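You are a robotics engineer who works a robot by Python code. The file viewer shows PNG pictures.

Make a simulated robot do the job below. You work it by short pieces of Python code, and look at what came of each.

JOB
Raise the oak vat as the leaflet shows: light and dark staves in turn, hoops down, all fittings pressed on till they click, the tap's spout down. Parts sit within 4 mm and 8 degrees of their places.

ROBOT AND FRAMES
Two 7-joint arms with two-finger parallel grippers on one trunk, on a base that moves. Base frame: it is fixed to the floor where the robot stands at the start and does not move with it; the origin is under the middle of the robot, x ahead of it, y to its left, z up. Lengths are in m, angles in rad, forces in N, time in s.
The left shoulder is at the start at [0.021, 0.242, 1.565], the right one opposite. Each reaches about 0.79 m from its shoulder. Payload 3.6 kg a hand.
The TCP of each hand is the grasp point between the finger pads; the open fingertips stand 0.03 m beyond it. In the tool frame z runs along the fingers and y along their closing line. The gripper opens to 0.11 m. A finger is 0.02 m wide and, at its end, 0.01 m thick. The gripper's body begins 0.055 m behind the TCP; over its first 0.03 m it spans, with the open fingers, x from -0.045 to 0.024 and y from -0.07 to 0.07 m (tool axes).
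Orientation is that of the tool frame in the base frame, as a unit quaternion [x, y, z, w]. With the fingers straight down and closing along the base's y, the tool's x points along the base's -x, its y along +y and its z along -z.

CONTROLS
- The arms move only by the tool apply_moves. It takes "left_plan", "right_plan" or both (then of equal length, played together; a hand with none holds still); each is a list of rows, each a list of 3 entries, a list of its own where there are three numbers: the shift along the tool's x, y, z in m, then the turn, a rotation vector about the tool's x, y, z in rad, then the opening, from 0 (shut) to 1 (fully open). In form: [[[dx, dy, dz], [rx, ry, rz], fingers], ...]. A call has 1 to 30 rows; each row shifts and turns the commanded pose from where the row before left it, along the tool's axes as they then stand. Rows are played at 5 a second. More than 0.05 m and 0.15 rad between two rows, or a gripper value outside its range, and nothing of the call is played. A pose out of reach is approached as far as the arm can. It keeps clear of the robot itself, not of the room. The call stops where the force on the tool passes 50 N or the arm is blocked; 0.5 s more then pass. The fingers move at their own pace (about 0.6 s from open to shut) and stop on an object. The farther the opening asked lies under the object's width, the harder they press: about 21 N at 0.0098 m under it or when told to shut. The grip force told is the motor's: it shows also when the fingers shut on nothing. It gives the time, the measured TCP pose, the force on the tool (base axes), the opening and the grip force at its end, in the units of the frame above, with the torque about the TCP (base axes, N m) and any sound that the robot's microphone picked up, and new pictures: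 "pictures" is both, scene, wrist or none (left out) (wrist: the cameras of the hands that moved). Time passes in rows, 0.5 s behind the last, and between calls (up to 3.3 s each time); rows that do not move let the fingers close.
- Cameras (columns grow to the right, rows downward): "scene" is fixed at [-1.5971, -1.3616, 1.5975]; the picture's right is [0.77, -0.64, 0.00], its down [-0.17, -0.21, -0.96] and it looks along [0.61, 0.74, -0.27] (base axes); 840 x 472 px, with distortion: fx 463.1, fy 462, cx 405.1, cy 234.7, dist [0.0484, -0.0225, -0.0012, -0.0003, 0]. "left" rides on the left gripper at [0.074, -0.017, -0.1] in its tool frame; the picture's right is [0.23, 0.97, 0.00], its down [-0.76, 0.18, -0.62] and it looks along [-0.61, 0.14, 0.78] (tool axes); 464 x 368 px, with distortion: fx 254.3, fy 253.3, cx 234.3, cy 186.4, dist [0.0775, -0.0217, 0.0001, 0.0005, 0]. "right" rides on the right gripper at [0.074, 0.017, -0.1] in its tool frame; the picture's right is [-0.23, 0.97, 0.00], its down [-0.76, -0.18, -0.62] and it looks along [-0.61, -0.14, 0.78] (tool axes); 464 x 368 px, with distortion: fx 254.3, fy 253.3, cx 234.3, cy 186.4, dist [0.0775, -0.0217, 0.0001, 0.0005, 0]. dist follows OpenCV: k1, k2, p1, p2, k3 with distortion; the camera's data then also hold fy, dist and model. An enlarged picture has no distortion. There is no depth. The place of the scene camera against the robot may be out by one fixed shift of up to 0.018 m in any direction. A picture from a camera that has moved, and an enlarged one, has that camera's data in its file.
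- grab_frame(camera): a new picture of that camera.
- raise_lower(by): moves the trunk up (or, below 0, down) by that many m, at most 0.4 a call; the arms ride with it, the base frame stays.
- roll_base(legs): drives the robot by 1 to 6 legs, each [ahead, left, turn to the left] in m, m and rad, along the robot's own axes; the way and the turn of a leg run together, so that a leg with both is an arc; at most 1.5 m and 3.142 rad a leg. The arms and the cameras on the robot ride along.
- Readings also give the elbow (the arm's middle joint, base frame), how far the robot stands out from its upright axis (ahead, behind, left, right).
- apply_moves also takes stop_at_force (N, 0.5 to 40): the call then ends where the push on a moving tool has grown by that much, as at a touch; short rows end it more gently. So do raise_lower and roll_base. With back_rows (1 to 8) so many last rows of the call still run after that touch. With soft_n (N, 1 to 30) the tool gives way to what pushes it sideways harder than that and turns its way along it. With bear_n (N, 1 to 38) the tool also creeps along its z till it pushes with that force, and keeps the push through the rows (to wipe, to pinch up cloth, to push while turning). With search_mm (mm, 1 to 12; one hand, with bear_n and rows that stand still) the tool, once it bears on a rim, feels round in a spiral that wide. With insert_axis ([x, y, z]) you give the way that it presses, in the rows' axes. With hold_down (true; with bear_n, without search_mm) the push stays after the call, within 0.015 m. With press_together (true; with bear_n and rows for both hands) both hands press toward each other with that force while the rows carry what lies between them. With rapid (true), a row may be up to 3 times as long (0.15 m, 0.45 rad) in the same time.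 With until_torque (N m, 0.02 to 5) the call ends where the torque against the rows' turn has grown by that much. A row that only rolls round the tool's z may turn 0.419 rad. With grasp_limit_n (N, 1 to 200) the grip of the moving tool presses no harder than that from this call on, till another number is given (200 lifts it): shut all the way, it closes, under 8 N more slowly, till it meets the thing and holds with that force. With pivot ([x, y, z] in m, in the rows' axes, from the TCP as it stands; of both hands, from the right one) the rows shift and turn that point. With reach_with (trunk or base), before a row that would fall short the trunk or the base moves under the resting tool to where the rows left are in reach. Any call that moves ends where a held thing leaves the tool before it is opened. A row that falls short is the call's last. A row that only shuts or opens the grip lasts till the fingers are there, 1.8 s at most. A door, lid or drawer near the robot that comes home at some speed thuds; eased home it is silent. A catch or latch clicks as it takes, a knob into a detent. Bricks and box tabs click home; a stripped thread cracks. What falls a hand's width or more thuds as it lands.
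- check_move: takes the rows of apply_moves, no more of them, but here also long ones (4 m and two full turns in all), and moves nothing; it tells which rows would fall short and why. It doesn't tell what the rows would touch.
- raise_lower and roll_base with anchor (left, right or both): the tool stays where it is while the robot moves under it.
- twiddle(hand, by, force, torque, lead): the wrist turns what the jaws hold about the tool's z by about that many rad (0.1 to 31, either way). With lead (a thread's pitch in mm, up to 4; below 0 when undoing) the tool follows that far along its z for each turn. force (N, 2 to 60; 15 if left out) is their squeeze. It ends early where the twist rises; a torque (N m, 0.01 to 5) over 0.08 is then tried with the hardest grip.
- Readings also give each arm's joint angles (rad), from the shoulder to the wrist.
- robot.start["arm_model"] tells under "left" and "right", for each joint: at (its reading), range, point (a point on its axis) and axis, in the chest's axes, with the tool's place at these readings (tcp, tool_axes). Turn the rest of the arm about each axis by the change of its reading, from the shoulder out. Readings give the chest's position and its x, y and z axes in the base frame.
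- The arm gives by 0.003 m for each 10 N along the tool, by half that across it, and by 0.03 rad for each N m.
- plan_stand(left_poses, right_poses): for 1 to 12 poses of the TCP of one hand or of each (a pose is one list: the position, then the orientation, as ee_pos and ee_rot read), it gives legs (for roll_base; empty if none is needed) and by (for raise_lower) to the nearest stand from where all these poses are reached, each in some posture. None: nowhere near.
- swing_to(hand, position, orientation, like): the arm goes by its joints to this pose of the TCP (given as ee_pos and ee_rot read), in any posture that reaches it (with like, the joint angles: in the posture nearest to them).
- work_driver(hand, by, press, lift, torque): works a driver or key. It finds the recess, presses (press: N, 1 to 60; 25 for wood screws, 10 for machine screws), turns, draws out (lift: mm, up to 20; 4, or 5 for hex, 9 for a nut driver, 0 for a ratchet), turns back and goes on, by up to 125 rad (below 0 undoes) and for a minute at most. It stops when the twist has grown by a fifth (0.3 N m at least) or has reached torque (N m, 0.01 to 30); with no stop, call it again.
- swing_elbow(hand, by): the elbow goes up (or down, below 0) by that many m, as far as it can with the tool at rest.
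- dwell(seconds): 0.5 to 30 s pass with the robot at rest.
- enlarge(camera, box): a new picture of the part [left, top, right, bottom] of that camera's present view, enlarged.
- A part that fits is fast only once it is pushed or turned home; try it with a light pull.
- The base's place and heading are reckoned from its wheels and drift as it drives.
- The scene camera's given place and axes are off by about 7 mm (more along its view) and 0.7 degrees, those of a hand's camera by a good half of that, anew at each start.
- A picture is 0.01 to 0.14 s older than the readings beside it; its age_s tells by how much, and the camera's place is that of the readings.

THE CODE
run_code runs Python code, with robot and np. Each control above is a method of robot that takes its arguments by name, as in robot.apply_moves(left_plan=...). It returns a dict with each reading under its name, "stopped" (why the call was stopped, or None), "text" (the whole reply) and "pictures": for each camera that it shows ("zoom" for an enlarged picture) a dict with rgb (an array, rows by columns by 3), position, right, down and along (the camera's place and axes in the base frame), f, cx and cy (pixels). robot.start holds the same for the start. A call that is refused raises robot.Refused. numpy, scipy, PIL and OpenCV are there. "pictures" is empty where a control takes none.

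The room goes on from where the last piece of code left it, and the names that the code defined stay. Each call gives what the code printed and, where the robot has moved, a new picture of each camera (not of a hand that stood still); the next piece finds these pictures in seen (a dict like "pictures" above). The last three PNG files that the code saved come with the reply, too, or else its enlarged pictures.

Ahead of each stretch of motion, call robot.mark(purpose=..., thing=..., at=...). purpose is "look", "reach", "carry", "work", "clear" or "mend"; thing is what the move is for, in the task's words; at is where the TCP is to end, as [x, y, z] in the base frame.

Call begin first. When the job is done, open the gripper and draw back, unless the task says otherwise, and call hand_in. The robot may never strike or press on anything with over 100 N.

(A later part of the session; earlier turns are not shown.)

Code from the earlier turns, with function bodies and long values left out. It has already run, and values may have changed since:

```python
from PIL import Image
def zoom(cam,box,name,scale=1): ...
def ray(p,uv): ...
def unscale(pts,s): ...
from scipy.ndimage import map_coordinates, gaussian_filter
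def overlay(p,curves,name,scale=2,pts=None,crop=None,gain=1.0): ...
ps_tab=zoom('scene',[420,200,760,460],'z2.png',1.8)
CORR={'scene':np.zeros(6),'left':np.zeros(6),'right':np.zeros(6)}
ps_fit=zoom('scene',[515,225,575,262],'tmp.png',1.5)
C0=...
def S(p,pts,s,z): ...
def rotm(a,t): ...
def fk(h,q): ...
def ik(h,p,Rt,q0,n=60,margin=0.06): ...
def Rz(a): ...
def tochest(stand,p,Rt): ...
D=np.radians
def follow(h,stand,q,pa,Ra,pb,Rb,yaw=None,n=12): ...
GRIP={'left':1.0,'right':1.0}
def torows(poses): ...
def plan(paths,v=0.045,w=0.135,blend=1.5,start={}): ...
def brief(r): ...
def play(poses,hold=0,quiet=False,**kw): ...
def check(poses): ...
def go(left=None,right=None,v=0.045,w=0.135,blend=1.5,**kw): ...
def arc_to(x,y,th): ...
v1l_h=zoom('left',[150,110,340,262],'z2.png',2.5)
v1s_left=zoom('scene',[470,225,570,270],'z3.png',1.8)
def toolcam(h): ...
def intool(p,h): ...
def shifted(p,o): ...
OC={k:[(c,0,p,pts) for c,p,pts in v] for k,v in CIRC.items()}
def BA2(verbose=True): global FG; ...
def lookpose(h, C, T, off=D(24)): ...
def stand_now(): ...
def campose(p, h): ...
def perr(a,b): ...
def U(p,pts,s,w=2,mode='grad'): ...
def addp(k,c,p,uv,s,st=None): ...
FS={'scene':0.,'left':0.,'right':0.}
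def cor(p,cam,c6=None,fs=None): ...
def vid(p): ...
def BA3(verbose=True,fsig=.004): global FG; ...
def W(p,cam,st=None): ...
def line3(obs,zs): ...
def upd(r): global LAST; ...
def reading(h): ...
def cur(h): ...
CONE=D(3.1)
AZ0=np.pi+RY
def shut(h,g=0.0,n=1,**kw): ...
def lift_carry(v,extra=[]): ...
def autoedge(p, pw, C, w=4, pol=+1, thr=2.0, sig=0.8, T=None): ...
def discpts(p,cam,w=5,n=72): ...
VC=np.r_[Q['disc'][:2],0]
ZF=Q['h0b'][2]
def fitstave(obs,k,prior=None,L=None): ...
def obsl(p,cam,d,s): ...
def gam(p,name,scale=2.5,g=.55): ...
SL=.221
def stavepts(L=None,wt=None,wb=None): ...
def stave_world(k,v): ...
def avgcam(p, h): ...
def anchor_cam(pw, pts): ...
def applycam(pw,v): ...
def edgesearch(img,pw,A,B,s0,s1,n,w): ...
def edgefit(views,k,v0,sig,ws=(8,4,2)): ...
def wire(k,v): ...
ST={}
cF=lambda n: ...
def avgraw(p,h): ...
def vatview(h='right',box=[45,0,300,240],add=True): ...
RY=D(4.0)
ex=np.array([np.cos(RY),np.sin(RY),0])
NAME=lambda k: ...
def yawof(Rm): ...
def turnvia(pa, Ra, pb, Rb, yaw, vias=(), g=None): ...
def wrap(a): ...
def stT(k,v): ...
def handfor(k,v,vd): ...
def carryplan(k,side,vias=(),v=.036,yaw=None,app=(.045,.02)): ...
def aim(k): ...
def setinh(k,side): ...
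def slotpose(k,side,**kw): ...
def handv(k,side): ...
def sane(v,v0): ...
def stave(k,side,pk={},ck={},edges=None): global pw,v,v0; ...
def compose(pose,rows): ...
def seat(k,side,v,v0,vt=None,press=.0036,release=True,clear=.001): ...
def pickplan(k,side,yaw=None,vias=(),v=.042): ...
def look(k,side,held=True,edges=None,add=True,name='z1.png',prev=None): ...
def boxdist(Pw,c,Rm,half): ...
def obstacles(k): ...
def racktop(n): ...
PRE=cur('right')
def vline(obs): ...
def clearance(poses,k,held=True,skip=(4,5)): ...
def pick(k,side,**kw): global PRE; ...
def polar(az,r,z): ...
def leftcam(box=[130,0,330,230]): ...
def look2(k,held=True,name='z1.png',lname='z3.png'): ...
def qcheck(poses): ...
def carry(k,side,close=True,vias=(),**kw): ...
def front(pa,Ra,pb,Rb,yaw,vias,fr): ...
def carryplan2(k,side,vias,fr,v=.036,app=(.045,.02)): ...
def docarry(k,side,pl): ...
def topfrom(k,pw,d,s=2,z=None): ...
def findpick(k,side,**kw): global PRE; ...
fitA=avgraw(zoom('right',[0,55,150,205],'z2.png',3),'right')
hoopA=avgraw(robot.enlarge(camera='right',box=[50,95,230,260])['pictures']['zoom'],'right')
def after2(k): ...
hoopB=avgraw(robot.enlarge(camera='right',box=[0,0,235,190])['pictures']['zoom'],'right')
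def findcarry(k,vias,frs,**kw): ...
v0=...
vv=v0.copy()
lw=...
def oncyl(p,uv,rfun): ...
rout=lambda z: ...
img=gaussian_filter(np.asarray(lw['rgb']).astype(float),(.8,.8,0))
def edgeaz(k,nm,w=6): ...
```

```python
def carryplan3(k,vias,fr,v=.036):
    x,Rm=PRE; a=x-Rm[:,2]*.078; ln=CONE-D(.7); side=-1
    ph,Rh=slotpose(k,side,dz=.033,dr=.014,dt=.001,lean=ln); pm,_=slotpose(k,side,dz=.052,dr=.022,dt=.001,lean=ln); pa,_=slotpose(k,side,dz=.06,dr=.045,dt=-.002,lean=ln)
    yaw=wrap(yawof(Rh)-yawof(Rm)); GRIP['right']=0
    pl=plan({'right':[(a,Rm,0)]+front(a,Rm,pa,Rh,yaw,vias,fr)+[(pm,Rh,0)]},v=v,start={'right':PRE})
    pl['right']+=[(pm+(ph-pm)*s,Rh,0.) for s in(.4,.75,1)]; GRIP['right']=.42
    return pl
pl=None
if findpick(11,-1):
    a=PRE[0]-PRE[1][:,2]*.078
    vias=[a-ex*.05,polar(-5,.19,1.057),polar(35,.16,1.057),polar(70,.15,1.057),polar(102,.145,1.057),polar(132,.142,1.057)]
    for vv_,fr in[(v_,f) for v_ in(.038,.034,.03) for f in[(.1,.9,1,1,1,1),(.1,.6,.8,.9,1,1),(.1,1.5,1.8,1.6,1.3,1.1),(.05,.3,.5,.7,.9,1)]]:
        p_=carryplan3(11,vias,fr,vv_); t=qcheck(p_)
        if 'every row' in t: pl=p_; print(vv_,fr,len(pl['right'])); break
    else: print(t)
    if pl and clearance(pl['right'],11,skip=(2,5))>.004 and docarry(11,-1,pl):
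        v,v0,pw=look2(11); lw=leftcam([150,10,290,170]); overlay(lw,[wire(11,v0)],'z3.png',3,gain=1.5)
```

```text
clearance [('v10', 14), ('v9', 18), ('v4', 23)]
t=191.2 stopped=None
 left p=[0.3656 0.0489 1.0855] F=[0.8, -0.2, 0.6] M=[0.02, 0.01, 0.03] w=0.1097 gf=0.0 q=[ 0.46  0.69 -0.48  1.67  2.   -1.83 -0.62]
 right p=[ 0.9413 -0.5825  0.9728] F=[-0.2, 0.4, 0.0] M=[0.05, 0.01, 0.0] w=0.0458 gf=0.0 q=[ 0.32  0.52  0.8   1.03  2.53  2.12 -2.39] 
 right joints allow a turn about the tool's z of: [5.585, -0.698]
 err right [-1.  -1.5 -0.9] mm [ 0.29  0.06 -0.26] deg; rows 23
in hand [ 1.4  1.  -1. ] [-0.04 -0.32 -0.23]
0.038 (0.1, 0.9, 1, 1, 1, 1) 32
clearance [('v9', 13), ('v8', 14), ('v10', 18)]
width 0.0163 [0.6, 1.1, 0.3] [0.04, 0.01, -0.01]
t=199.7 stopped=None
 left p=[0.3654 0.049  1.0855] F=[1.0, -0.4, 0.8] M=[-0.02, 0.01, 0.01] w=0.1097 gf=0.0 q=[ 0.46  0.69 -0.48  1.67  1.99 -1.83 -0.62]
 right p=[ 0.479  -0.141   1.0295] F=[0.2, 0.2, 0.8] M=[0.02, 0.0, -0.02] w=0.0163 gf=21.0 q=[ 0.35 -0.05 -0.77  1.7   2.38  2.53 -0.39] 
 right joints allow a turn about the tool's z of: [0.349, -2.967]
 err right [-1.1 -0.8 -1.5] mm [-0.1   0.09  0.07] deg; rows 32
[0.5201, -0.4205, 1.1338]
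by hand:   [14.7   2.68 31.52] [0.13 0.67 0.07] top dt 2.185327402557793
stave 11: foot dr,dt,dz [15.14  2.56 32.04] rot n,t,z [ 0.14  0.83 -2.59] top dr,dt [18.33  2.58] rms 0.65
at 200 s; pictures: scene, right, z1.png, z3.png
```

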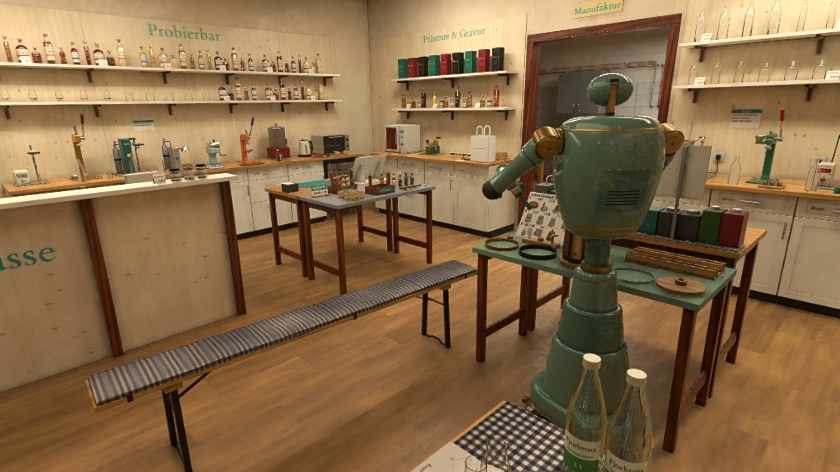

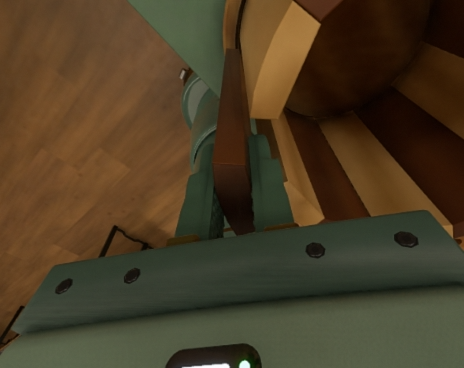

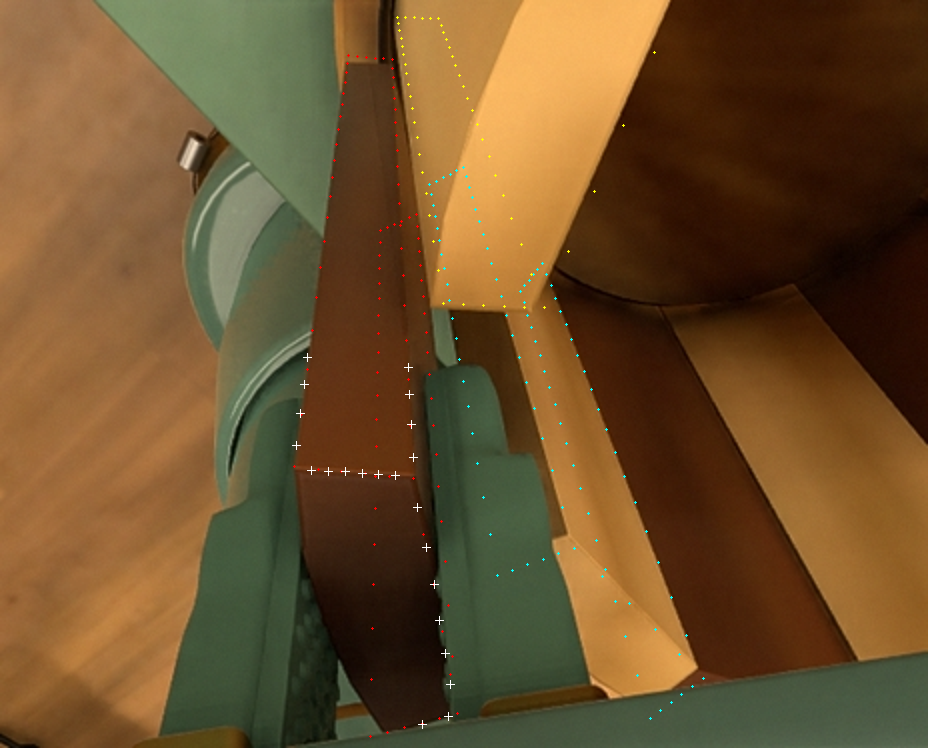

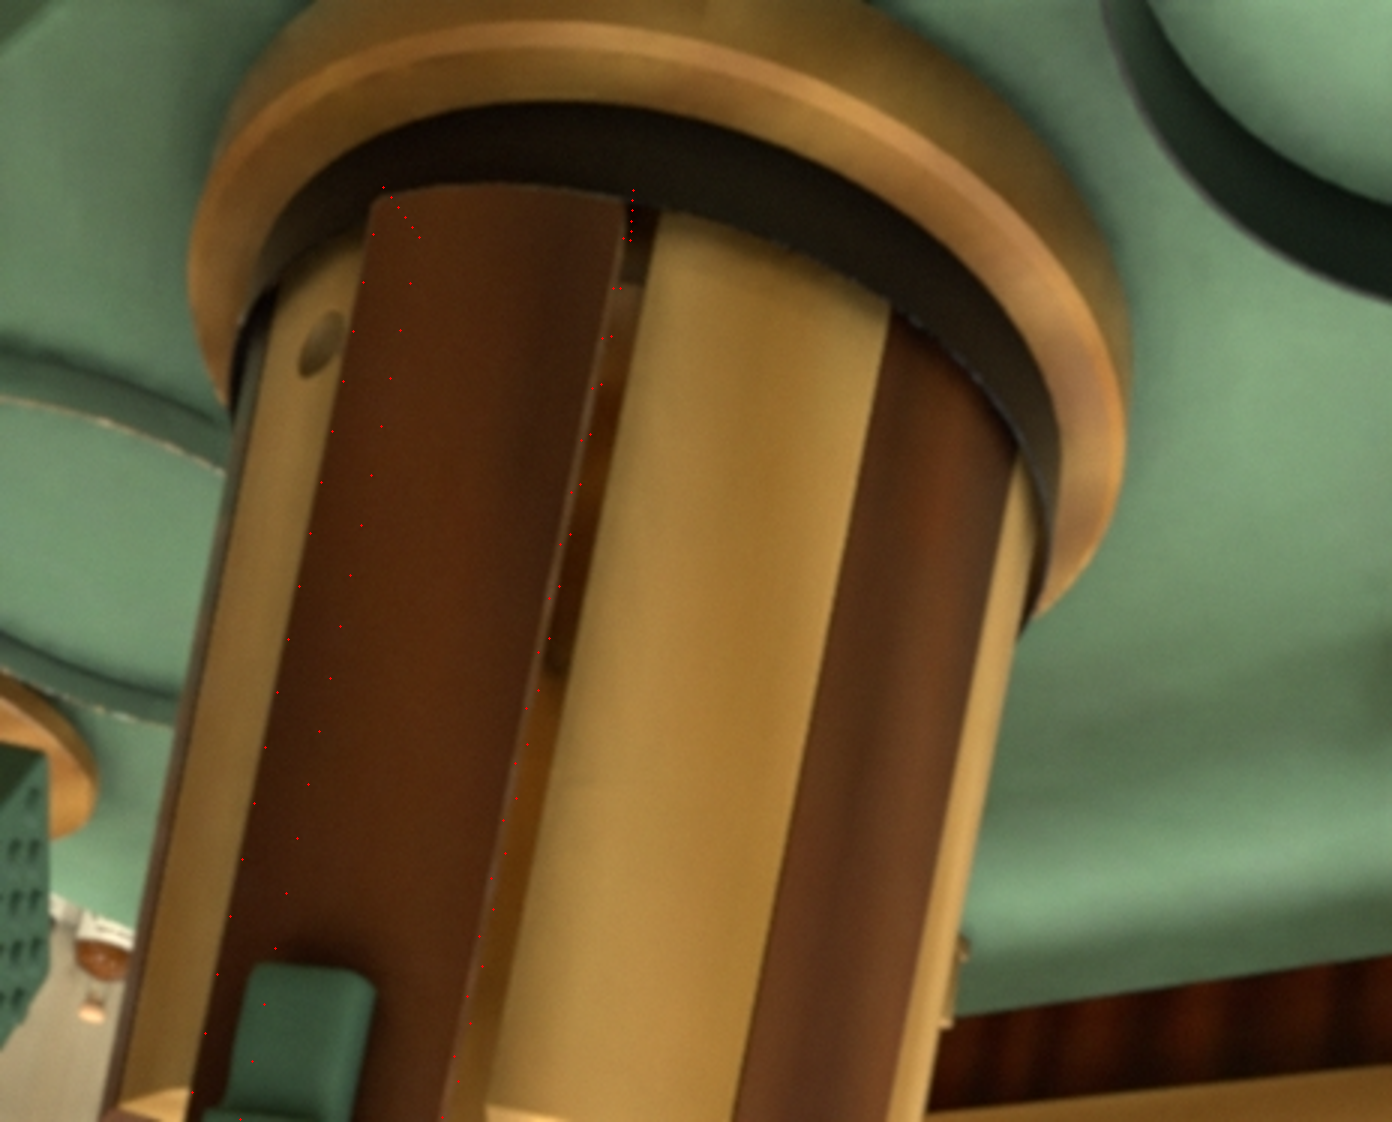

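```python
vm=v0.copy(); vm[1]=.0042; vm[3]=(.0042-.0028)/SL; vm[0]=.0147
def vv_(foot,top,dz,dt=.0011): return np.array([foot,dt,dz,0,(top-foot)/SL,0])
way=[vv_(.007,.012,.030),vv_(.0012,.006,.028),vv_(.0008,.005,.018),vv_(.0003,.0035,.002),vv_(.0003,.003,-.004)]
zend=handfor(11,vm,vv_(0,0,0))[0][2]
pl=plan({'right':[(*handfor(11,vm,w),0) for w in way]},v=.005,w=.008,blend=1)
r=upd(robot.apply_moves(right_plan=torows(pl['right']),stop_at_force=8,pictures='wrist')); brief(r)
print('dz',(cur('right')[0][2]-zend)*1e3, handv(11,-1)+vm-v0)
zoom('right',[150,30,370,240],'z1.png',2); lw=leftcam([150,10,290,170]); overlay(lw,[wire(11,vv_(0,0,0))],'z3.png',3,gain=1.5)
```

```text
t=202.1 stopped=None
 left p=[0.3653 0.0488 1.0857] F=[-0.4, 0.4, -0.8] M=[-0.01, -0.01, -0.03] w=0.1097 gf=0.0 q=[ 0.46  0.69 -0.48  1.67  2.   -1.83 -0.62]
 right p=[ 0.4923 -0.1459  0.9971] F=[-0.8, -0.9, 4.7] M=[-0.07, 0.13, 0.02] w=0.0163 gf=21.1 q=[ 0.29 -0.07 -0.7   1.64  2.41  2.36 -0.37] 
 right joints allow a turn about the tool's z of: [0.175, -2.967]
dz -0.4115997003939498 [-0.0008  0.0019 -0.0006  0.0021  0.0181 -0.0003]
at 202 s; pictures: scene, right, z1.png, z3.png
```

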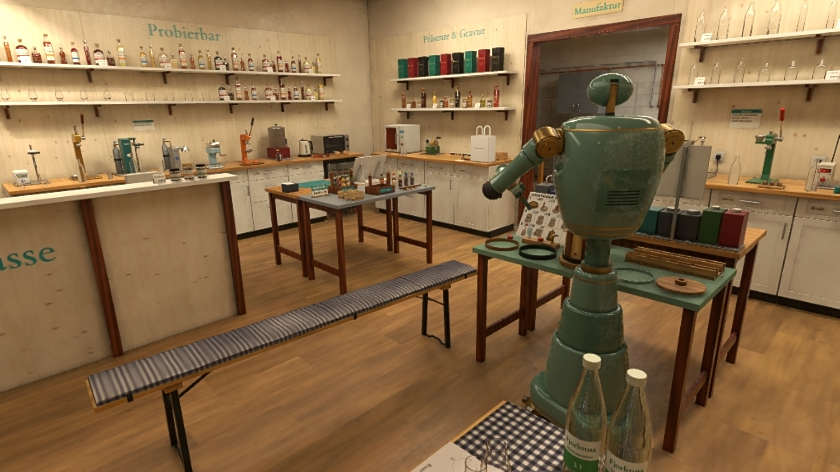

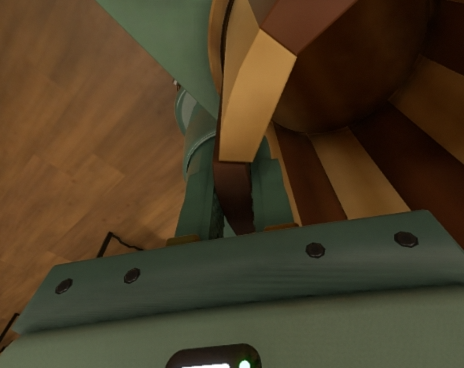

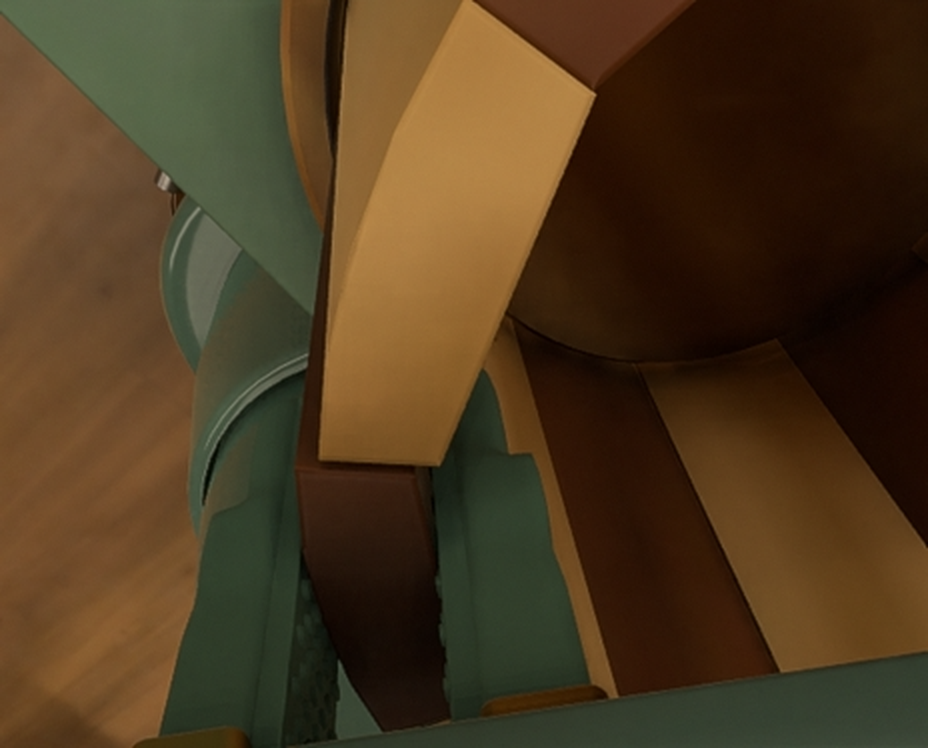

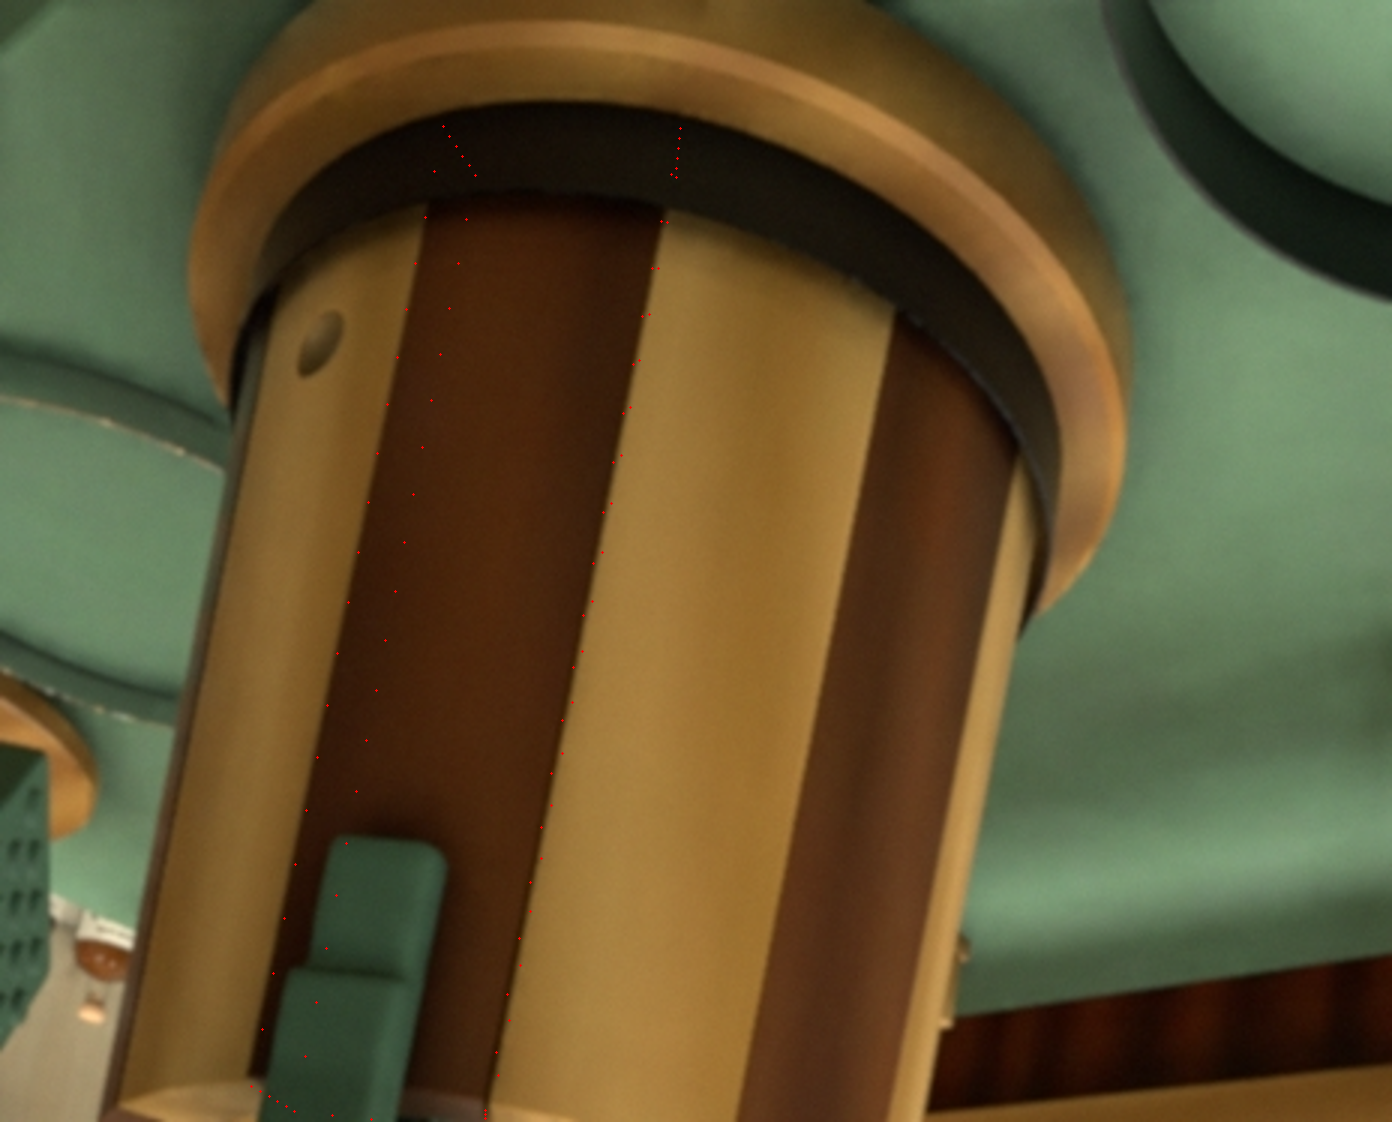

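```python
robot.mark(purpose='work',thing='dark stave',at=list(map(float,cur('right')[0])))
# side -1: tool +y is inward; the top goes 2.6 mm in while the foot stays
b=0.0026; rows=[[[0,b/2,.001],[b/2/.205,0,0],0]]*2+[[[0,0,0],[0,0,0],0]]
r=upd(robot.apply_moves(right_plan=rows,pictures='wrist')); brief(r); print('dz',(cur('right')[0][2]-zend)*1e3, handv(11,-1)+vm-v0)
robot.mark(purpose='clear',thing='dark stave',at=list(map(float,cur('right')[0])))
r=upd(robot.apply_moves(right_plan=[[[0,0,-.003],[0,0,0],0]]+[[[0,0,0],[0,0,0],g] for g in(.15,.25,.42)],pictures='wrist')); GRIP['right']=.42; brief(r)
zoom('right',[150,30,370,240],'z1.png',2); lw=leftcam(); gam(lw,'z3.png',3,.8)
```

```text
t=202.9 stopped=None
 left p=[0.3654 0.0487 1.0855] F=[0.3, -1.1, -0.5] M=[-0.02, -0.03, -0.02] w=0.1097 gf=0.1 q=[ 0.46  0.69 -0.48  1.67  1.99 -1.83 -0.62]
 right p=[ 0.4948 -0.1464  0.9968] F=[0.8, -0.1, 9.4] M=[-0.2, -0.02, 0.02] w=0.0163 gf=20.9 q=[ 0.28 -0.06 -0.68  1.64  2.43  2.35 -0.38] 
 right joints allow a turn about the tool's z of: [0.175, -2.967]
dz -0.5859626574964416 [ 0.0002  0.0011 -0.0006  0.0005  0.0031  0.001 ]
t=204.0 stopped=None
 left p=[0.3654 0.049  1.0855] F=[0.1, 0.7, 0.2] M=[0.02, -0.04, 0.02] w=0.1097 gf=0.0 q=[ 0.46  0.69 -0.48  1.67  2.   -1.83 -0.62]
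 right p=[ 0.4942 -0.1462  0.9952] F=[-0.1, 0.6, -0.6] M=[0.0, 0.0, -0.01] w=0.0461 gf=0.1 q=[ 0.28 -0.06 -0.68  1.64  2.43  2.35 -0.38] 
 right joints allow a turn about the tool's z of: [0.175, -2.967]
at 204 s; pictures: scene, right, z1.png, z3.png
```

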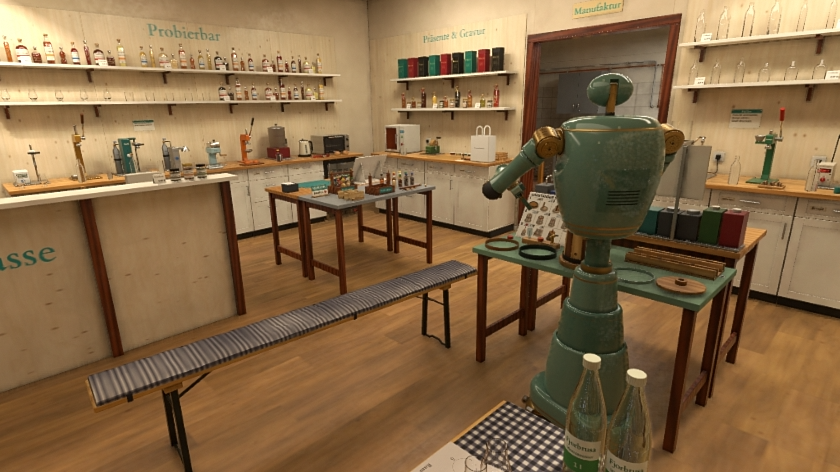

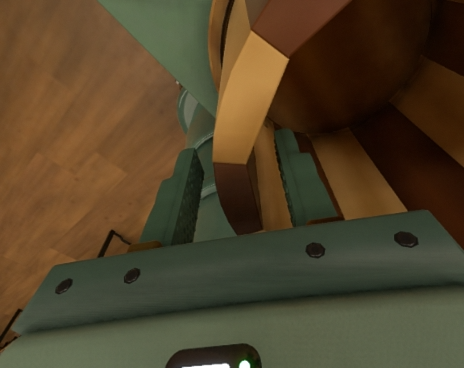

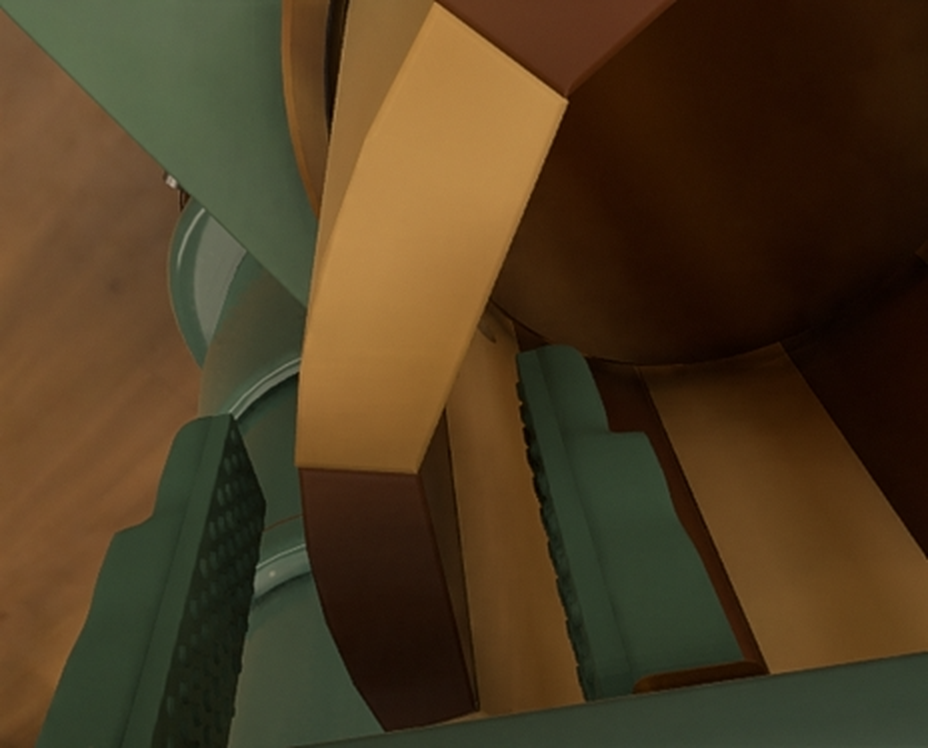

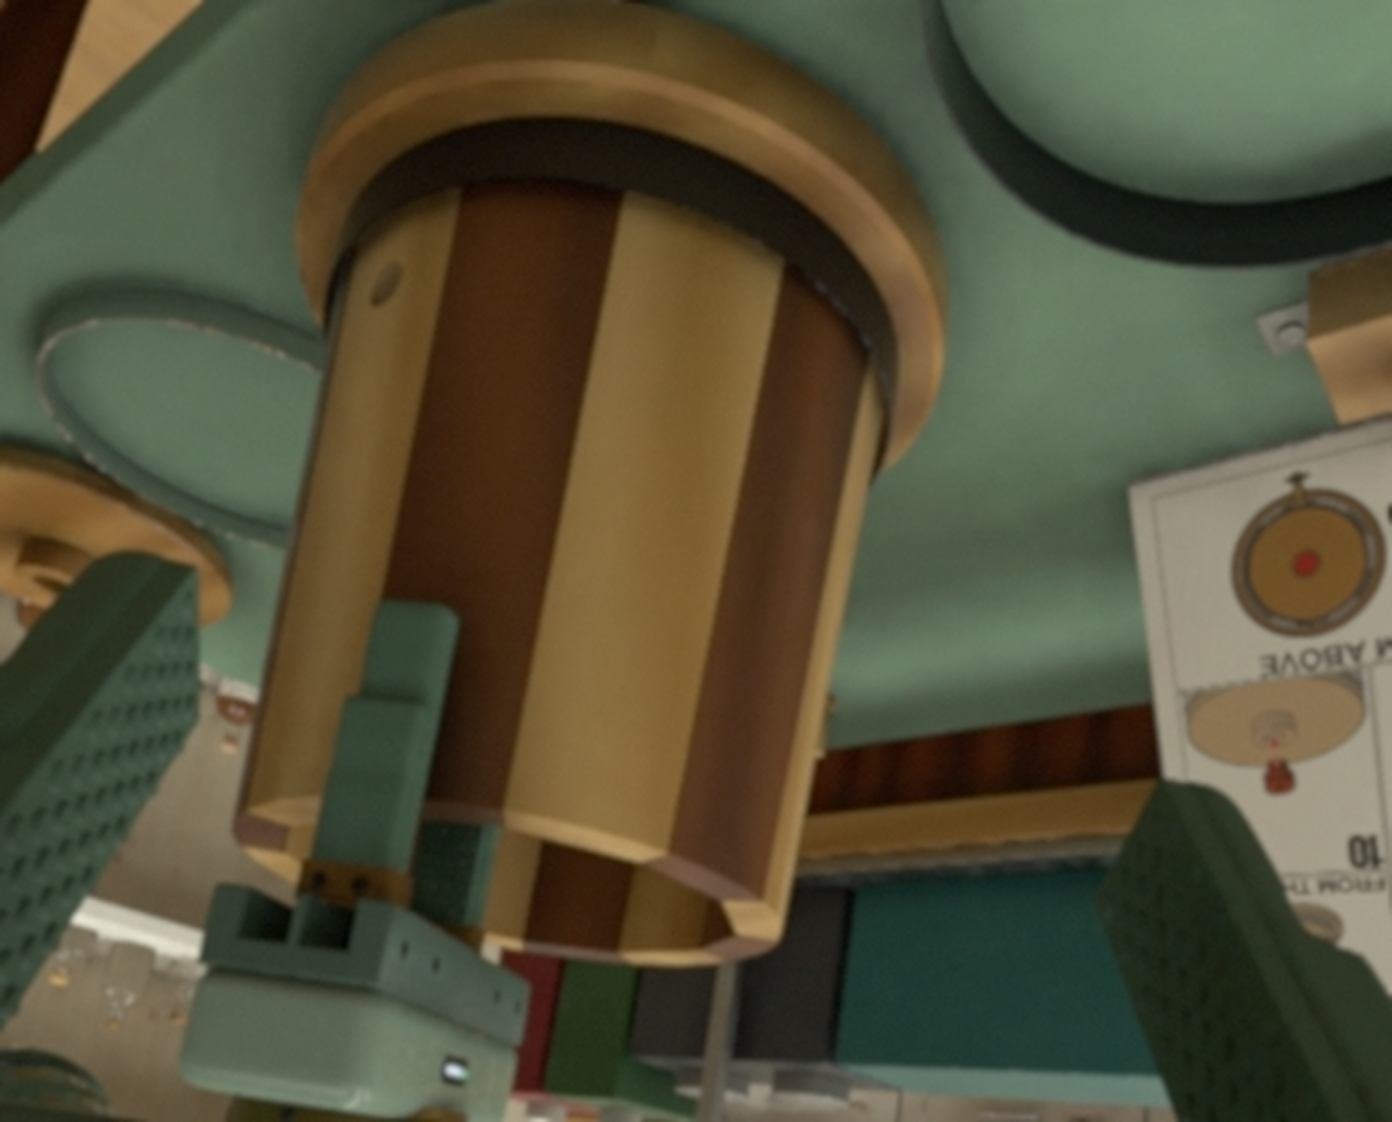

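```python
bt=U(hoopB,[(225,330),(250,215),(330,125),(500,77),(600,96),(720,148),(830,235),(915,350),(960,480),(920,680),(830,768),(700,797),(560,773),(420,700),(310,585),(245,460)],2.5,0.1)
OC['black']=[o for o in OC['black'] if o[0]=='scene']+[('right',1,hoopB,unscale([(225,330),(250,215),(330,125),(410,88),(500,77),(600,96),(720,148),(830,235),(915,350),(960,480),(960,580),(920,680),(830,768),(700,797),(560,773),(420,700),(310,585),(245,460)],2.5)),
   ('right',1,hoopA,unscale([(484,330),(500,245),(560,165),(660,112),(790,94),(900,112),(985,148),(505,435),(570,535),(680,613),(780,651)],2.5))]+[o for o in OC['black'] if o[0]=='left' and o[1]==1]
OC['blackb']=[('right',1,hoopB,U(hoopB,[(545,53),(650,72),(780,137),(900,260),(965,385),(984,500)],2.5)),('right',1,hoopA,U(hoopA,[(580,128),(680,67),(810,44),(910,58),(995,93)],2.5)),
   ('left',1,v1l_h,U(v1l_h,[(320,310),(390,200),(500,122),(640,93),(790,123),(900,205),(950,290)],2.5))]
OC['copper']+=[('right',1,hoopA,U(hoopA,[(160,680),(185,612),(260,570),(350,559),(480,585),(600,645),(675,725),(700,795),(680,855),(190,765),(270,845),(380,895)],2.5,2,'ridge')),
   ('right',1,hoopB,U(hoopB,[(10,413),(120,492),(220,595),(275,705),(284,780),(250,850),(140,897),(20,883)],2.5,2,'ridge'))]
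OC['copperb']=[('right',1,hoopA,U(hoopA,[(260,537),(370,515),(500,540),(620,605),(700,690),(717,750)],2.5)),('right',1,hoopB,U(hoopB,[(10,360),(130,435),(250,560),(315,680),(320,750)],2.5)),
   ('left',1,v1l_h,U(v1l_h,[(660,820),(700,742),(790,675),(930,640),(1040,651)],2.5))]
C0['blackb']=C0['black']+[0,0,-.026,.002];C0['copperb']=C0['copper']+[0,0,-.02,.002]
addp('screw','right',fitA,(899,117),3);addp('blkA','right',fitA,(930,315),3);addp('blkB','right',fitA,(418,945),3);addp('bung','right',fitA,(481,629),3)
def both(k,a,b,c=None):
    addp(k,'right',fitA,a,3); addp(k,'scene',ps_fit,b,1.5,0)
both('locktop',(190,971),(341,67)); both('lockfoot',(373,797),(332,256)); both('spout',(765,560),(724,238)); both('tapflange',(703,348),(770,343))
addp('cap','right',fitA,(142,1036),3); addp('cap','scene',v1s_left,(610,254),1.8,0)
addp('spout','left',v1l_h,(272,708),2.5)
Q,P=BA3(False); print(CORR,FS); print({k:Q[k] for k in Q}); print({k:P[k] for k in('screw','bung','locktop','lockfoot','spout','tapflange','cap','blkA','blkB','corner')})
p=robot.enlarge(camera='left',box=[380,40,464,140])['pictures']['zoom']; Image.fromarray(p['rgb']).rotate(180).resize((1392,1122),Image.LANCZOS).save('z2.png')
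```

```text
{'scene': array([ 0.0043,  0.0065, -0.0205,  0.0029,  0.0029,  0.0097]), 'left': array([-0.0099, -0.0087,  0.0087,  0.0018, -0.0021, -0.0002]), 'right': array([ 0.0012,  0.001 ,  0.0022, -0.001 , -0.0016, -0.0077])} {'scene': np.float64(0.0041009168484315295), 'left': np.float64(0.00020342644800910858), 'right': np.float64(0.0007624852873096311)}
{'disc': array([ 0.5727, -0.1832,  0.8153,  0.0834]), 'h0': array([ 0.5726, -0.183 ,  0.8162,  0.1078]), 'galv': array([ 0.5714, -0.4267,  0.7743,  0.0946]), 'black': array([0.5345, 0.0721, 0.7866, 0.1   ]), 'lid': array([ 0.5916, -0.6301,  0.7784,  0.0942]), 'copper': array([0.5148, 0.3052, 0.7807, 0.0972]), 'h0b': array([ 0.5727, -0.1832,  0.7922,  0.1084]), 'h0i': array([ 0.5726, -0.1832,  0.7922,  0.1055]), 'discb': array([ 0.5727, -0.1832,  0.7922,  0.0872]), 'blackb': array([0.5347, 0.0724, 0.7585, 0.1019]), 'copperb': array([0.5147, 0.3054, 0.7594, 0.0993])}
{'screw': array([0.6927, 0.0358, 0.7628]), 'bung': array([0.6837, 0.1575, 0.8067]), 'locktop': array([0.6784, 0.232 , 0.8512]), 'lockfoot': array([0.6781, 0.2314, 0.7903]), 'spout': array([0.6582, 0.0801, 0.8321]), 'tapflange': array([0.6888, 0.0823, 0.7927]), 'cap': array([0.6795, 0.372 , 0.7731]), 'blkA': array([0.6661, 0.0456, 0.7904]), 'blkB': array([0.651 , 0.264 , 0.7898]), 'corner': array([ 0.4618, -0.7542,  0.7569])}
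at 204 s; pictures: z2.png
```

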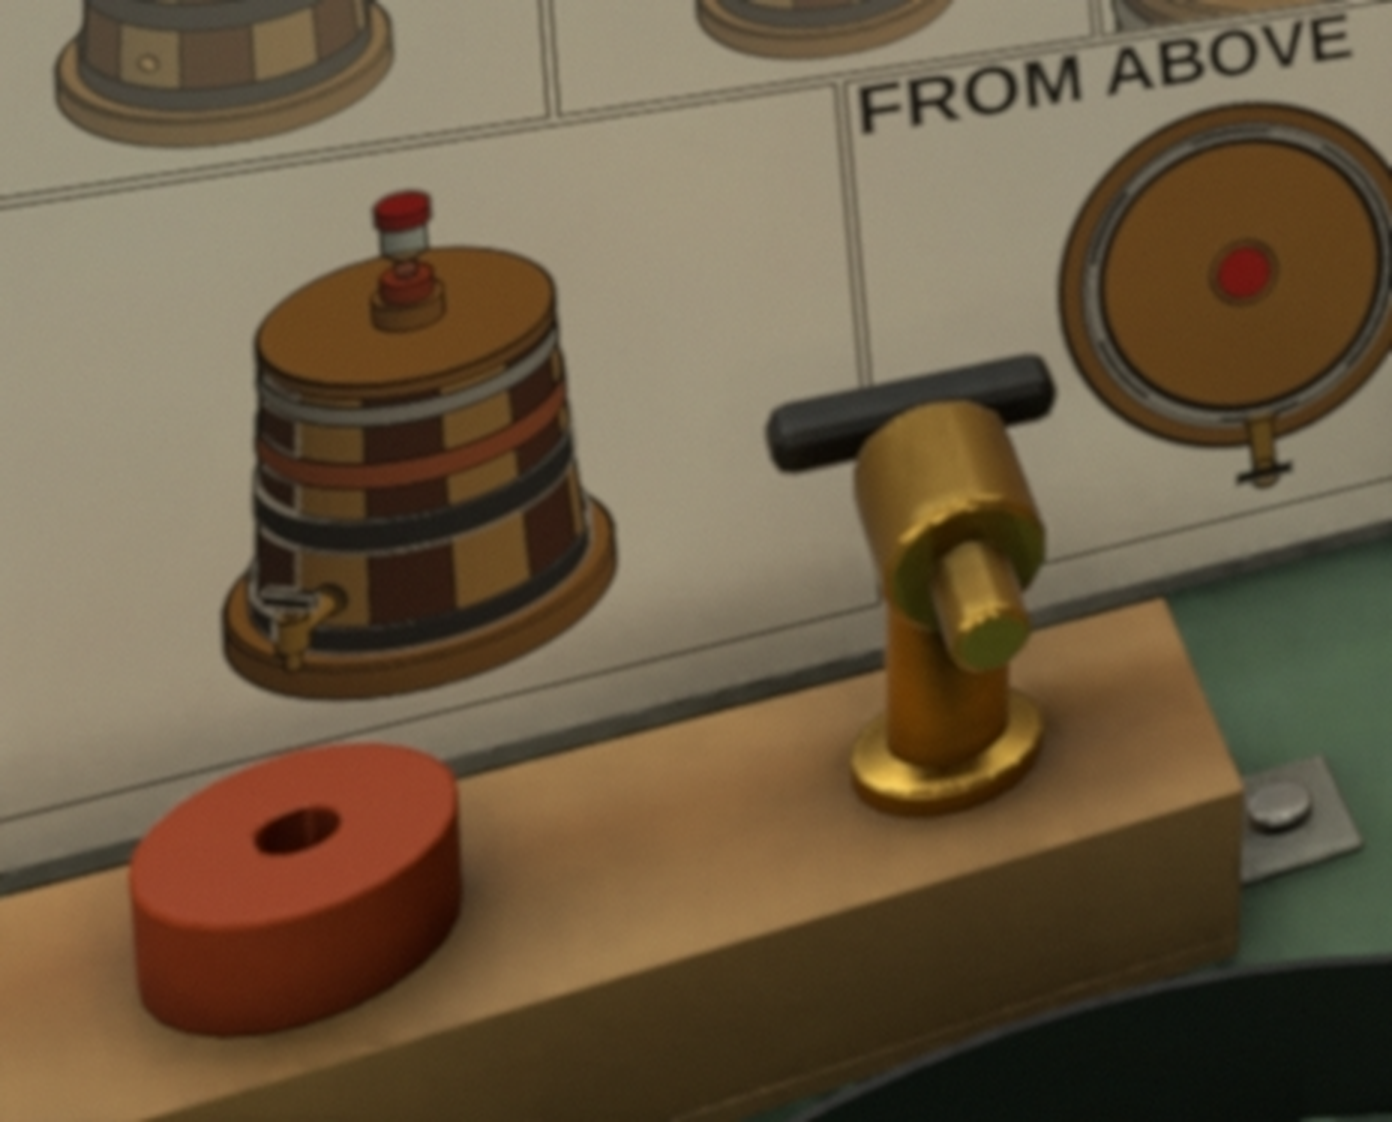

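```python
VC=np.r_[Q['disc'][:2],0]; ZT=.759
HB=np.r_[Q['black'][:2],0]; HC=np.r_[Q['copper'][:2],0]; HG=np.r_[Q['galv'][:2],0]
def vpose(c,z,r,az,al,w=.05):
    # fingers' inner tip edges touch a ring of radius r (centre c) at height z; tool x outward, hand tilted outward by al
    az=D(az); al=D(al); n=np.array([np.cos(az),np.sin(az),0]); up=np.array([0,0,1.])
    zt=-up*np.cos(al)-n*np.sin(al); xt=n*np.cos(al)-up*np.sin(al); Rm=np.c_[xt,np.cross(zt,xt),zt]
    tip=np.array([c[0],c[1],z])+n*np.sqrt(r*r-w*w/4); return tip-Rm@np.array([-.01,0,.03]),Rm
def handpts(h,w):
    cy=.017 if h=='right' else -.017
    f=[[x,s*(w/2+t),z] for x in(-.01,.01) for s in(-1,1) for t,z in((0,.03),(.01,.03),(0,.01),(.01,.01),(0,-.02),(.018,0),(.018,-.05))]
    b=[[x,y,z] for x in(-.045,-.01,.024) for y in np.linspace(-.07,.07,7) for z in(-.055,-.085,-.11)]
    c=[[.074+x,cy+y,-.1+z] for x in(-.02,.026) for y in(-.02,0,.02) for z in(-.025,.018)]
    wr=[[.05*np.cos(a),.05*np.sin(a),z] for a in np.arange(8)*np.pi/4 for z in(-.15,-.22)]
    return np.array(f),np.array(b+c+wr)
def cyld(Pw,c,r,z0,z1,rt=None):
    rr=r if rt is None else r+(rt-r)*np.clip((Pw[:,2]-z0)/(z1-z0),0,1)
    a=np.hypot(Pw[:,0]-c[0],Pw[:,1]-c[1])-rr; b=np.maximum(z0-Pw[:,2],Pw[:,2]-z1); return (np.hypot(np.maximum(a,0),np.maximum(b,0))+np.minimum(np.maximum(a,b),0)).min()
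def scene_obs():
    return {'vat':lambda X:cyld(X,VC,.104,.79,1.014,.0925),'plate':lambda X:cyld(X,VC,.125,.7,.792),'lock':lambda X:cyld(X,P['locktop'],.018,.79,.852),'bung':lambda X:cyld(X,P['bung'],.018,.78,.808),
      'tap':lambda X:boxdist(X,P['tapflange']+[.003,0,.025],Rz(RY),np.array([.036,.025,.027])),'block':lambda X:boxdist(X,np.array([.683,.156,.775]),Rz(RY),np.array([.025,.11,.016])),
      'cap':lambda X:cyld(X,P['cap'],.02,.75,.775),'table':lambda X:boxdist(X,np.array([.71,-.15,.74]),Rz(RY),np.array([.29,.59,.019])),
      'copper':lambda X:cyld(X,HC,.0995,.75,.781),'black':lambda X:cyld(X,HB,.102,.75,.787),'leaf':lambda X:boxdist(X,LEAFC,LEAFR,np.array([.003,.205,.15]))}
la=S(ps_tab,[(521,121),(733,156)],1.8,.757)+[.003,-.011,0]; ld=(la[0]-la[1])/np.linalg.norm(la[0]-la[1]); ln=np.array([ld[1],-ld[0],0]); lu=np.array([0,0,1.])*np.cos(D(22))+ln*np.sin(D(22))
LEAFR=np.c_[np.cross(ld,lu),ld,lu]; LEAFC=la.mean(0)+lu*.15; print(la,LEAFC)
def handclear(h,pose,w=.05,skip=(),fskip=()):
    f,b=handpts(h,w); F=pose[0]+f@pose[1].T; B=pose[0]+b@pose[1].T; out={}
    for n,fn in scene_obs().items():
        if n in skip: continue
        out[n]=fn(B) if n in fskip else min(fn(B),fn(F))
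    return [(n,round(d*1e3)) for n,d in sorted(out.items(),key=lambda t:t[1])[:3]]
for ph in(48,52,56,60):
    for al in(12,16,20):
        z=ZT+.003+.02*np.sin(D(al)); print(ph,al,handclear('left',vpose(HB,z,.108,ph,al),skip=('table',),fskip=('black',)),handclear('right',vpose(HB,z,.108,ph+180,al),skip=('table',),fskip=('black',)))
for al in(24,28,32): print(al,handclear('left',vpose(VC,.885,.1015,60,al),fskip=('vat',),skip=('black',)),handclear('right',vpose(VC,.885,.1015,240,al),fskip=('vat',)))
for ph in(60,75,90): print(ph,handclear('left',vpose(HC,.771,.105,ph,26),skip=('table','black'),fskip=('copper',)),handclear('right',vpose(HC,.771,.105,ph+180,26),skip=('table','black'),fskip=('copper',)))
```

```text
[[ 0.744   0.3804  0.757 ]
 [ 0.8323 -0.0117  0.757 ]] [0.843  0.1967 0.8961]
48 12 [('lock', 3), ('block', 5), ('tap', 12)] [('vat', 28), ('plate', 35), ('black', 66)]
48 16 [('block', 4), ('lock', 6), ('bung', 15)] [('vat', 28), ('plate', 34), ('black', 68)]
48 20 [('lock', 0), ('block', 3), ('bung', 13)] [('vat', 28), ('plate', 34), ('black', 70)]
52 12 [('lock', 7), ('block', 9), ('tap', 16)] [('vat', 18), ('plate', 27), ('black', 66)]
52 16 [('lock', 6), ('block', 8), ('tap', 15)] [('vat', 17), ('plate', 26), ('black', 68)]
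52 20 [('lock', 0), ('block', 7), ('bung', 15)] [('vat', 16), ('plate', 26), ('black', 70)]
56 12 [('block', 15), ('tap', 17), ('lock', 17)] [('vat', 8), ('plate', 19), ('black', 66)]
56 16 [('block', 13), ('lock', 14), ('tap', 18)] [('vat', 7), ('plate', 19), ('black', 68)]
56 20 [('lock', 11), ('block', 13), ('copper', 17)] [('vat', 5), ('plate', 18), ('black', 70)]
60 12 [('copper', 14), ('block', 20), ('tap', 21)] [('vat', -1), ('plate', 13), ('black', 66)]
60 16 [('copper', 13), ('block', 19), ('tap', 23)] [('vat', -4), ('plate', 12), ('black', 68)]
60 20 [('copper', 12), ('block', 18), ('lock', 21)] [('vat', -7), ('plate', 11), ('black', 70)]
24 [('vat', 7), ('plate', 85), ('tap', 98)] [('vat', 7), ('plate', 85), ('table', 118)]
28 [('vat', 13), ('plate', 84), ('tap', 88)] [('vat', 13), ('plate', 84), ('table', 117)]
32 [('vat', 19), ('tap', 77), ('plate', 82)] [('vat', 19), ('plate', 82), ('table', 115)]
60 [('cap', 49), ('copper', 77), ('leaf', 106)] [('copper', 77), ('lock', 149), ('tap', 152)]
75 [('copper', 77), ('cap', 82), ('leaf', 148)] [('copper', 77), ('lock', 116), ('tap', 117)]
90 [('copper', 77), ('cap', 113), ('block', 175)] [('tap', 73), ('copper', 77), ('lock', 82)]
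at 204 s; pictures: none, as the robot has not moved
```

```python
def emul(stand,pose):
    # the pose, as it would stand against the robot there, moved to the robot's present stand
    p,Rm=tochest(stand,*pose); x,y,th,zc=stand_now(); M=Rz(th); return M@p+[x,y,zc],M@Rm
def keyposes(c,r,az,al0,zs,azv=None):
    azv=azv or az
    return {h:[vpose(c,.86,r+.012,a,al0),vpose(c,ZT+.003+.02*np.sin(D(al0)),r,a,al0),vpose(c,1.045,r,a,al0+4),vpose(VC,1.045,r,b,28),vpose(VC,zs,r,b,28)] for h,a,b in zip(('left','right'),az,azv)}
def tryik(stand,KP,q0,verbose=False):
    out={}
    for h in KP:
        q=q0[h].copy(); p,Rm=KP[h][0]; pc,Rc=tochest(stand,p,Rm); q,e=ik(h,pc,Rc,q,200); worst=e; qs=[q]
        sh=np.array([.0196,.2416 if h=='left' else -.2416,0]); dm=[]
        for a,b in zip(KP[h],KP[h][1:]):
            q,e=follow(h,stand,q,*a,*b,n=8); worst=max(worst,e); qs.append(q); pc,Rc=tochest(stand,*b); dm.append(np.linalg.norm(pc-Rc[:,2]*.19-sh))
        out[h]=(round(worst,4),np.round(dm,3))
        if verbose:
            for q in qs: print(h,q.round(2),fk(h,q)[2][3].round(2))
    return out
q0={'left':np.array([.3,.3,-.3,1.3,1.4,-2.,-.6]),'right':np.array([.1,.1,0,1.5,2.3,2.1,1.6])}
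KB=keyposes(HB,.1015,(58,229),16,.885); KC=keyposes(HC,.0988,(80,260),26,.94,(60,240))
for stand in[(.2,.06,D(-10),1.38),(.22,.06,D(-10),1.36),(.22,.08,D(-20),1.36),(.22,.1,D(-15),1.38),(.24,.08,D(-15),1.38),(.2,.1,D(-20),1.34)]:
    print(np.round(stand,2),tryik(stand,KB,q0),tryik(stand,KC,q0))
tryik((.22,.08,D(-15),1.36),KB,q0,True);tryik((.22,.08,D(-15),1.36),KC,q0,True)
```

```text
[ 0.2   0.06 -0.17  1.38] {'left': (0.0001, array([0.548, 0.399, 0.538, 0.601])), 'right': (0.0002, array([0.49 , 0.295, 0.336, 0.43 ]))} {'left': (0.0002, array([0.547, 0.395, 0.531, 0.569])), 'right': (0.0542, array([0.59 , 0.434, 0.373, 0.425]))}
[ 0.22  0.06 -0.17  1.36] {'left': (0.0001, array([0.521, 0.374, 0.517, 0.577])), 'right': (0.1239, array([0.463, 0.27 , 0.313, 0.404]))} {'left': (0.0002, array([0.522, 0.373, 0.511, 0.546])), 'right': (0.0357, array([0.566, 0.414, 0.35 , 0.4  ]))}
[ 0.22  0.08 -0.35  1.36] {'left': (0.0, array([0.496, 0.338, 0.491, 0.554])), 'right': (0.0001, array([0.478, 0.295, 0.359, 0.441]))} {'left': (0.0002, array([0.5  , 0.342, 0.484, 0.521])), 'right': (0.0459, array([0.574, 0.426, 0.397, 0.441]))}
[ 0.22  0.1  -0.26  1.38] {'left': (0.0001, array([0.529, 0.369, 0.528, 0.592])), 'right': (0.0002, array([0.481, 0.282, 0.36 , 0.449]))} {'left': (0.0002, array([0.515, 0.347, 0.521, 0.56 ])), 'right': (0.0399, array([0.571, 0.409, 0.396, 0.446]))}
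[ 0.24  0.08 -0.26  1.38] {'left': (0.0, array([0.513, 0.346, 0.501, 0.568])), 'right': (0.0002, array([0.475, 0.271, 0.334, 0.429]))} {'left': (0.0002, array([0.513, 0.345, 0.494, 0.535])), 'right': (0.0365, array([0.569, 0.407, 0.37 , 0.423]))}
[ 0.2   0.1  -0.35  1.34] {'left': (0.0, array([0.498, 0.355, 0.513, 0.568])), 'right': (0.0001, array([0.471, 0.301, 0.379, 0.451]))} {'left': (0.0002, array([0.486, 0.337, 0.507, 0.539])), 'right': (0.0412, array([0.564, 0.425, 0.418, 0.456]))}
left [ 0.13  0.36 -0.36  1.67  1.33 -2.   -0.81] [ 0.09  0.34 -0.29]
left [ 0.14  0.26 -0.4   1.32  1.08 -1.63 -1.12] [ 0.09  0.31 -0.3 ]
left [ 0.42  0.62 -0.47  2.07  2.08 -2.4  -0.08] [ 0.15  0.41 -0.23]
left [ 0.73 -0.1  -0.57  1.32  1.59 -2.23 -0.29] [ 0.24  0.19 -0.21]
left [ 0.64 -0.16 -0.57  0.85  1.2  -1.65 -0.91] [ 0.22  0.18 -0.23]
right [-0.35 -0.28 -0.3   1.94  2.45  1.8   1.63] [-0.06 -0.15 -0.29]
right [-0.28 -0.32 -0.18  1.56  2.62  1.39  1.74] [-0.04 -0.14 -0.29]
right [-0.2  -0.34 -0.49  2.38  1.71  2.8   1.06] [-0.01 -0.12 -0.29]
right [0.11 0.27 0.23 2.14 2.76 2.75 1.06] [ 0.08 -0.33 -0.29]
right [ 0.03 -0.09  0.44  1.76  2.79  2.16  0.9 ] [ 0.06 -0.23 -0.31]
left [-0.46  0.65  0.3   1.67  1.71 -1.73 -1.21] [-0.06  0.44 -0.23]
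left [-0.29  0.5   0.21  1.34  1.51 -1.59 -1.47] [-0.03  0.4  -0.27]
left [-0.77  0.94  0.69  2.1   2.22 -1.88 -0.79] [-0.08  0.5  -0.14]
left [ 0.86  0.07 -0.87  1.36  1.71 -1.92 -0.27] [ 0.27  0.24 -0.19]
left [ 0.72  0.01 -0.87  1.12  1.48 -1.68 -0.6 ] [ 0.24  0.22 -0.22]
right [-0.02 -0.34 -0.72  1.38  2.77  1.59  1.71] [ 0.04 -0.12 -0.29]
right [-0.03 -0.34 -0.72  1.15  2.8   1.26  1.85] [ 0.03 -0.12 -0.29]
right [ 0.22 -0.32 -0.91  1.82  2.66  2.24  1.77] [ 0.1  -0.12 -0.28]
right [0.22 0.33 0.17 1.98 2.8  2.79 0.87] [ 0.11 -0.35 -0.28]
right [0.13 0.09 0.31 1.77 2.77 2.44 0.77] [ 0.09 -0.28 -0.3 ]
at 204 s; pictures: none, as the robot has not moved
```

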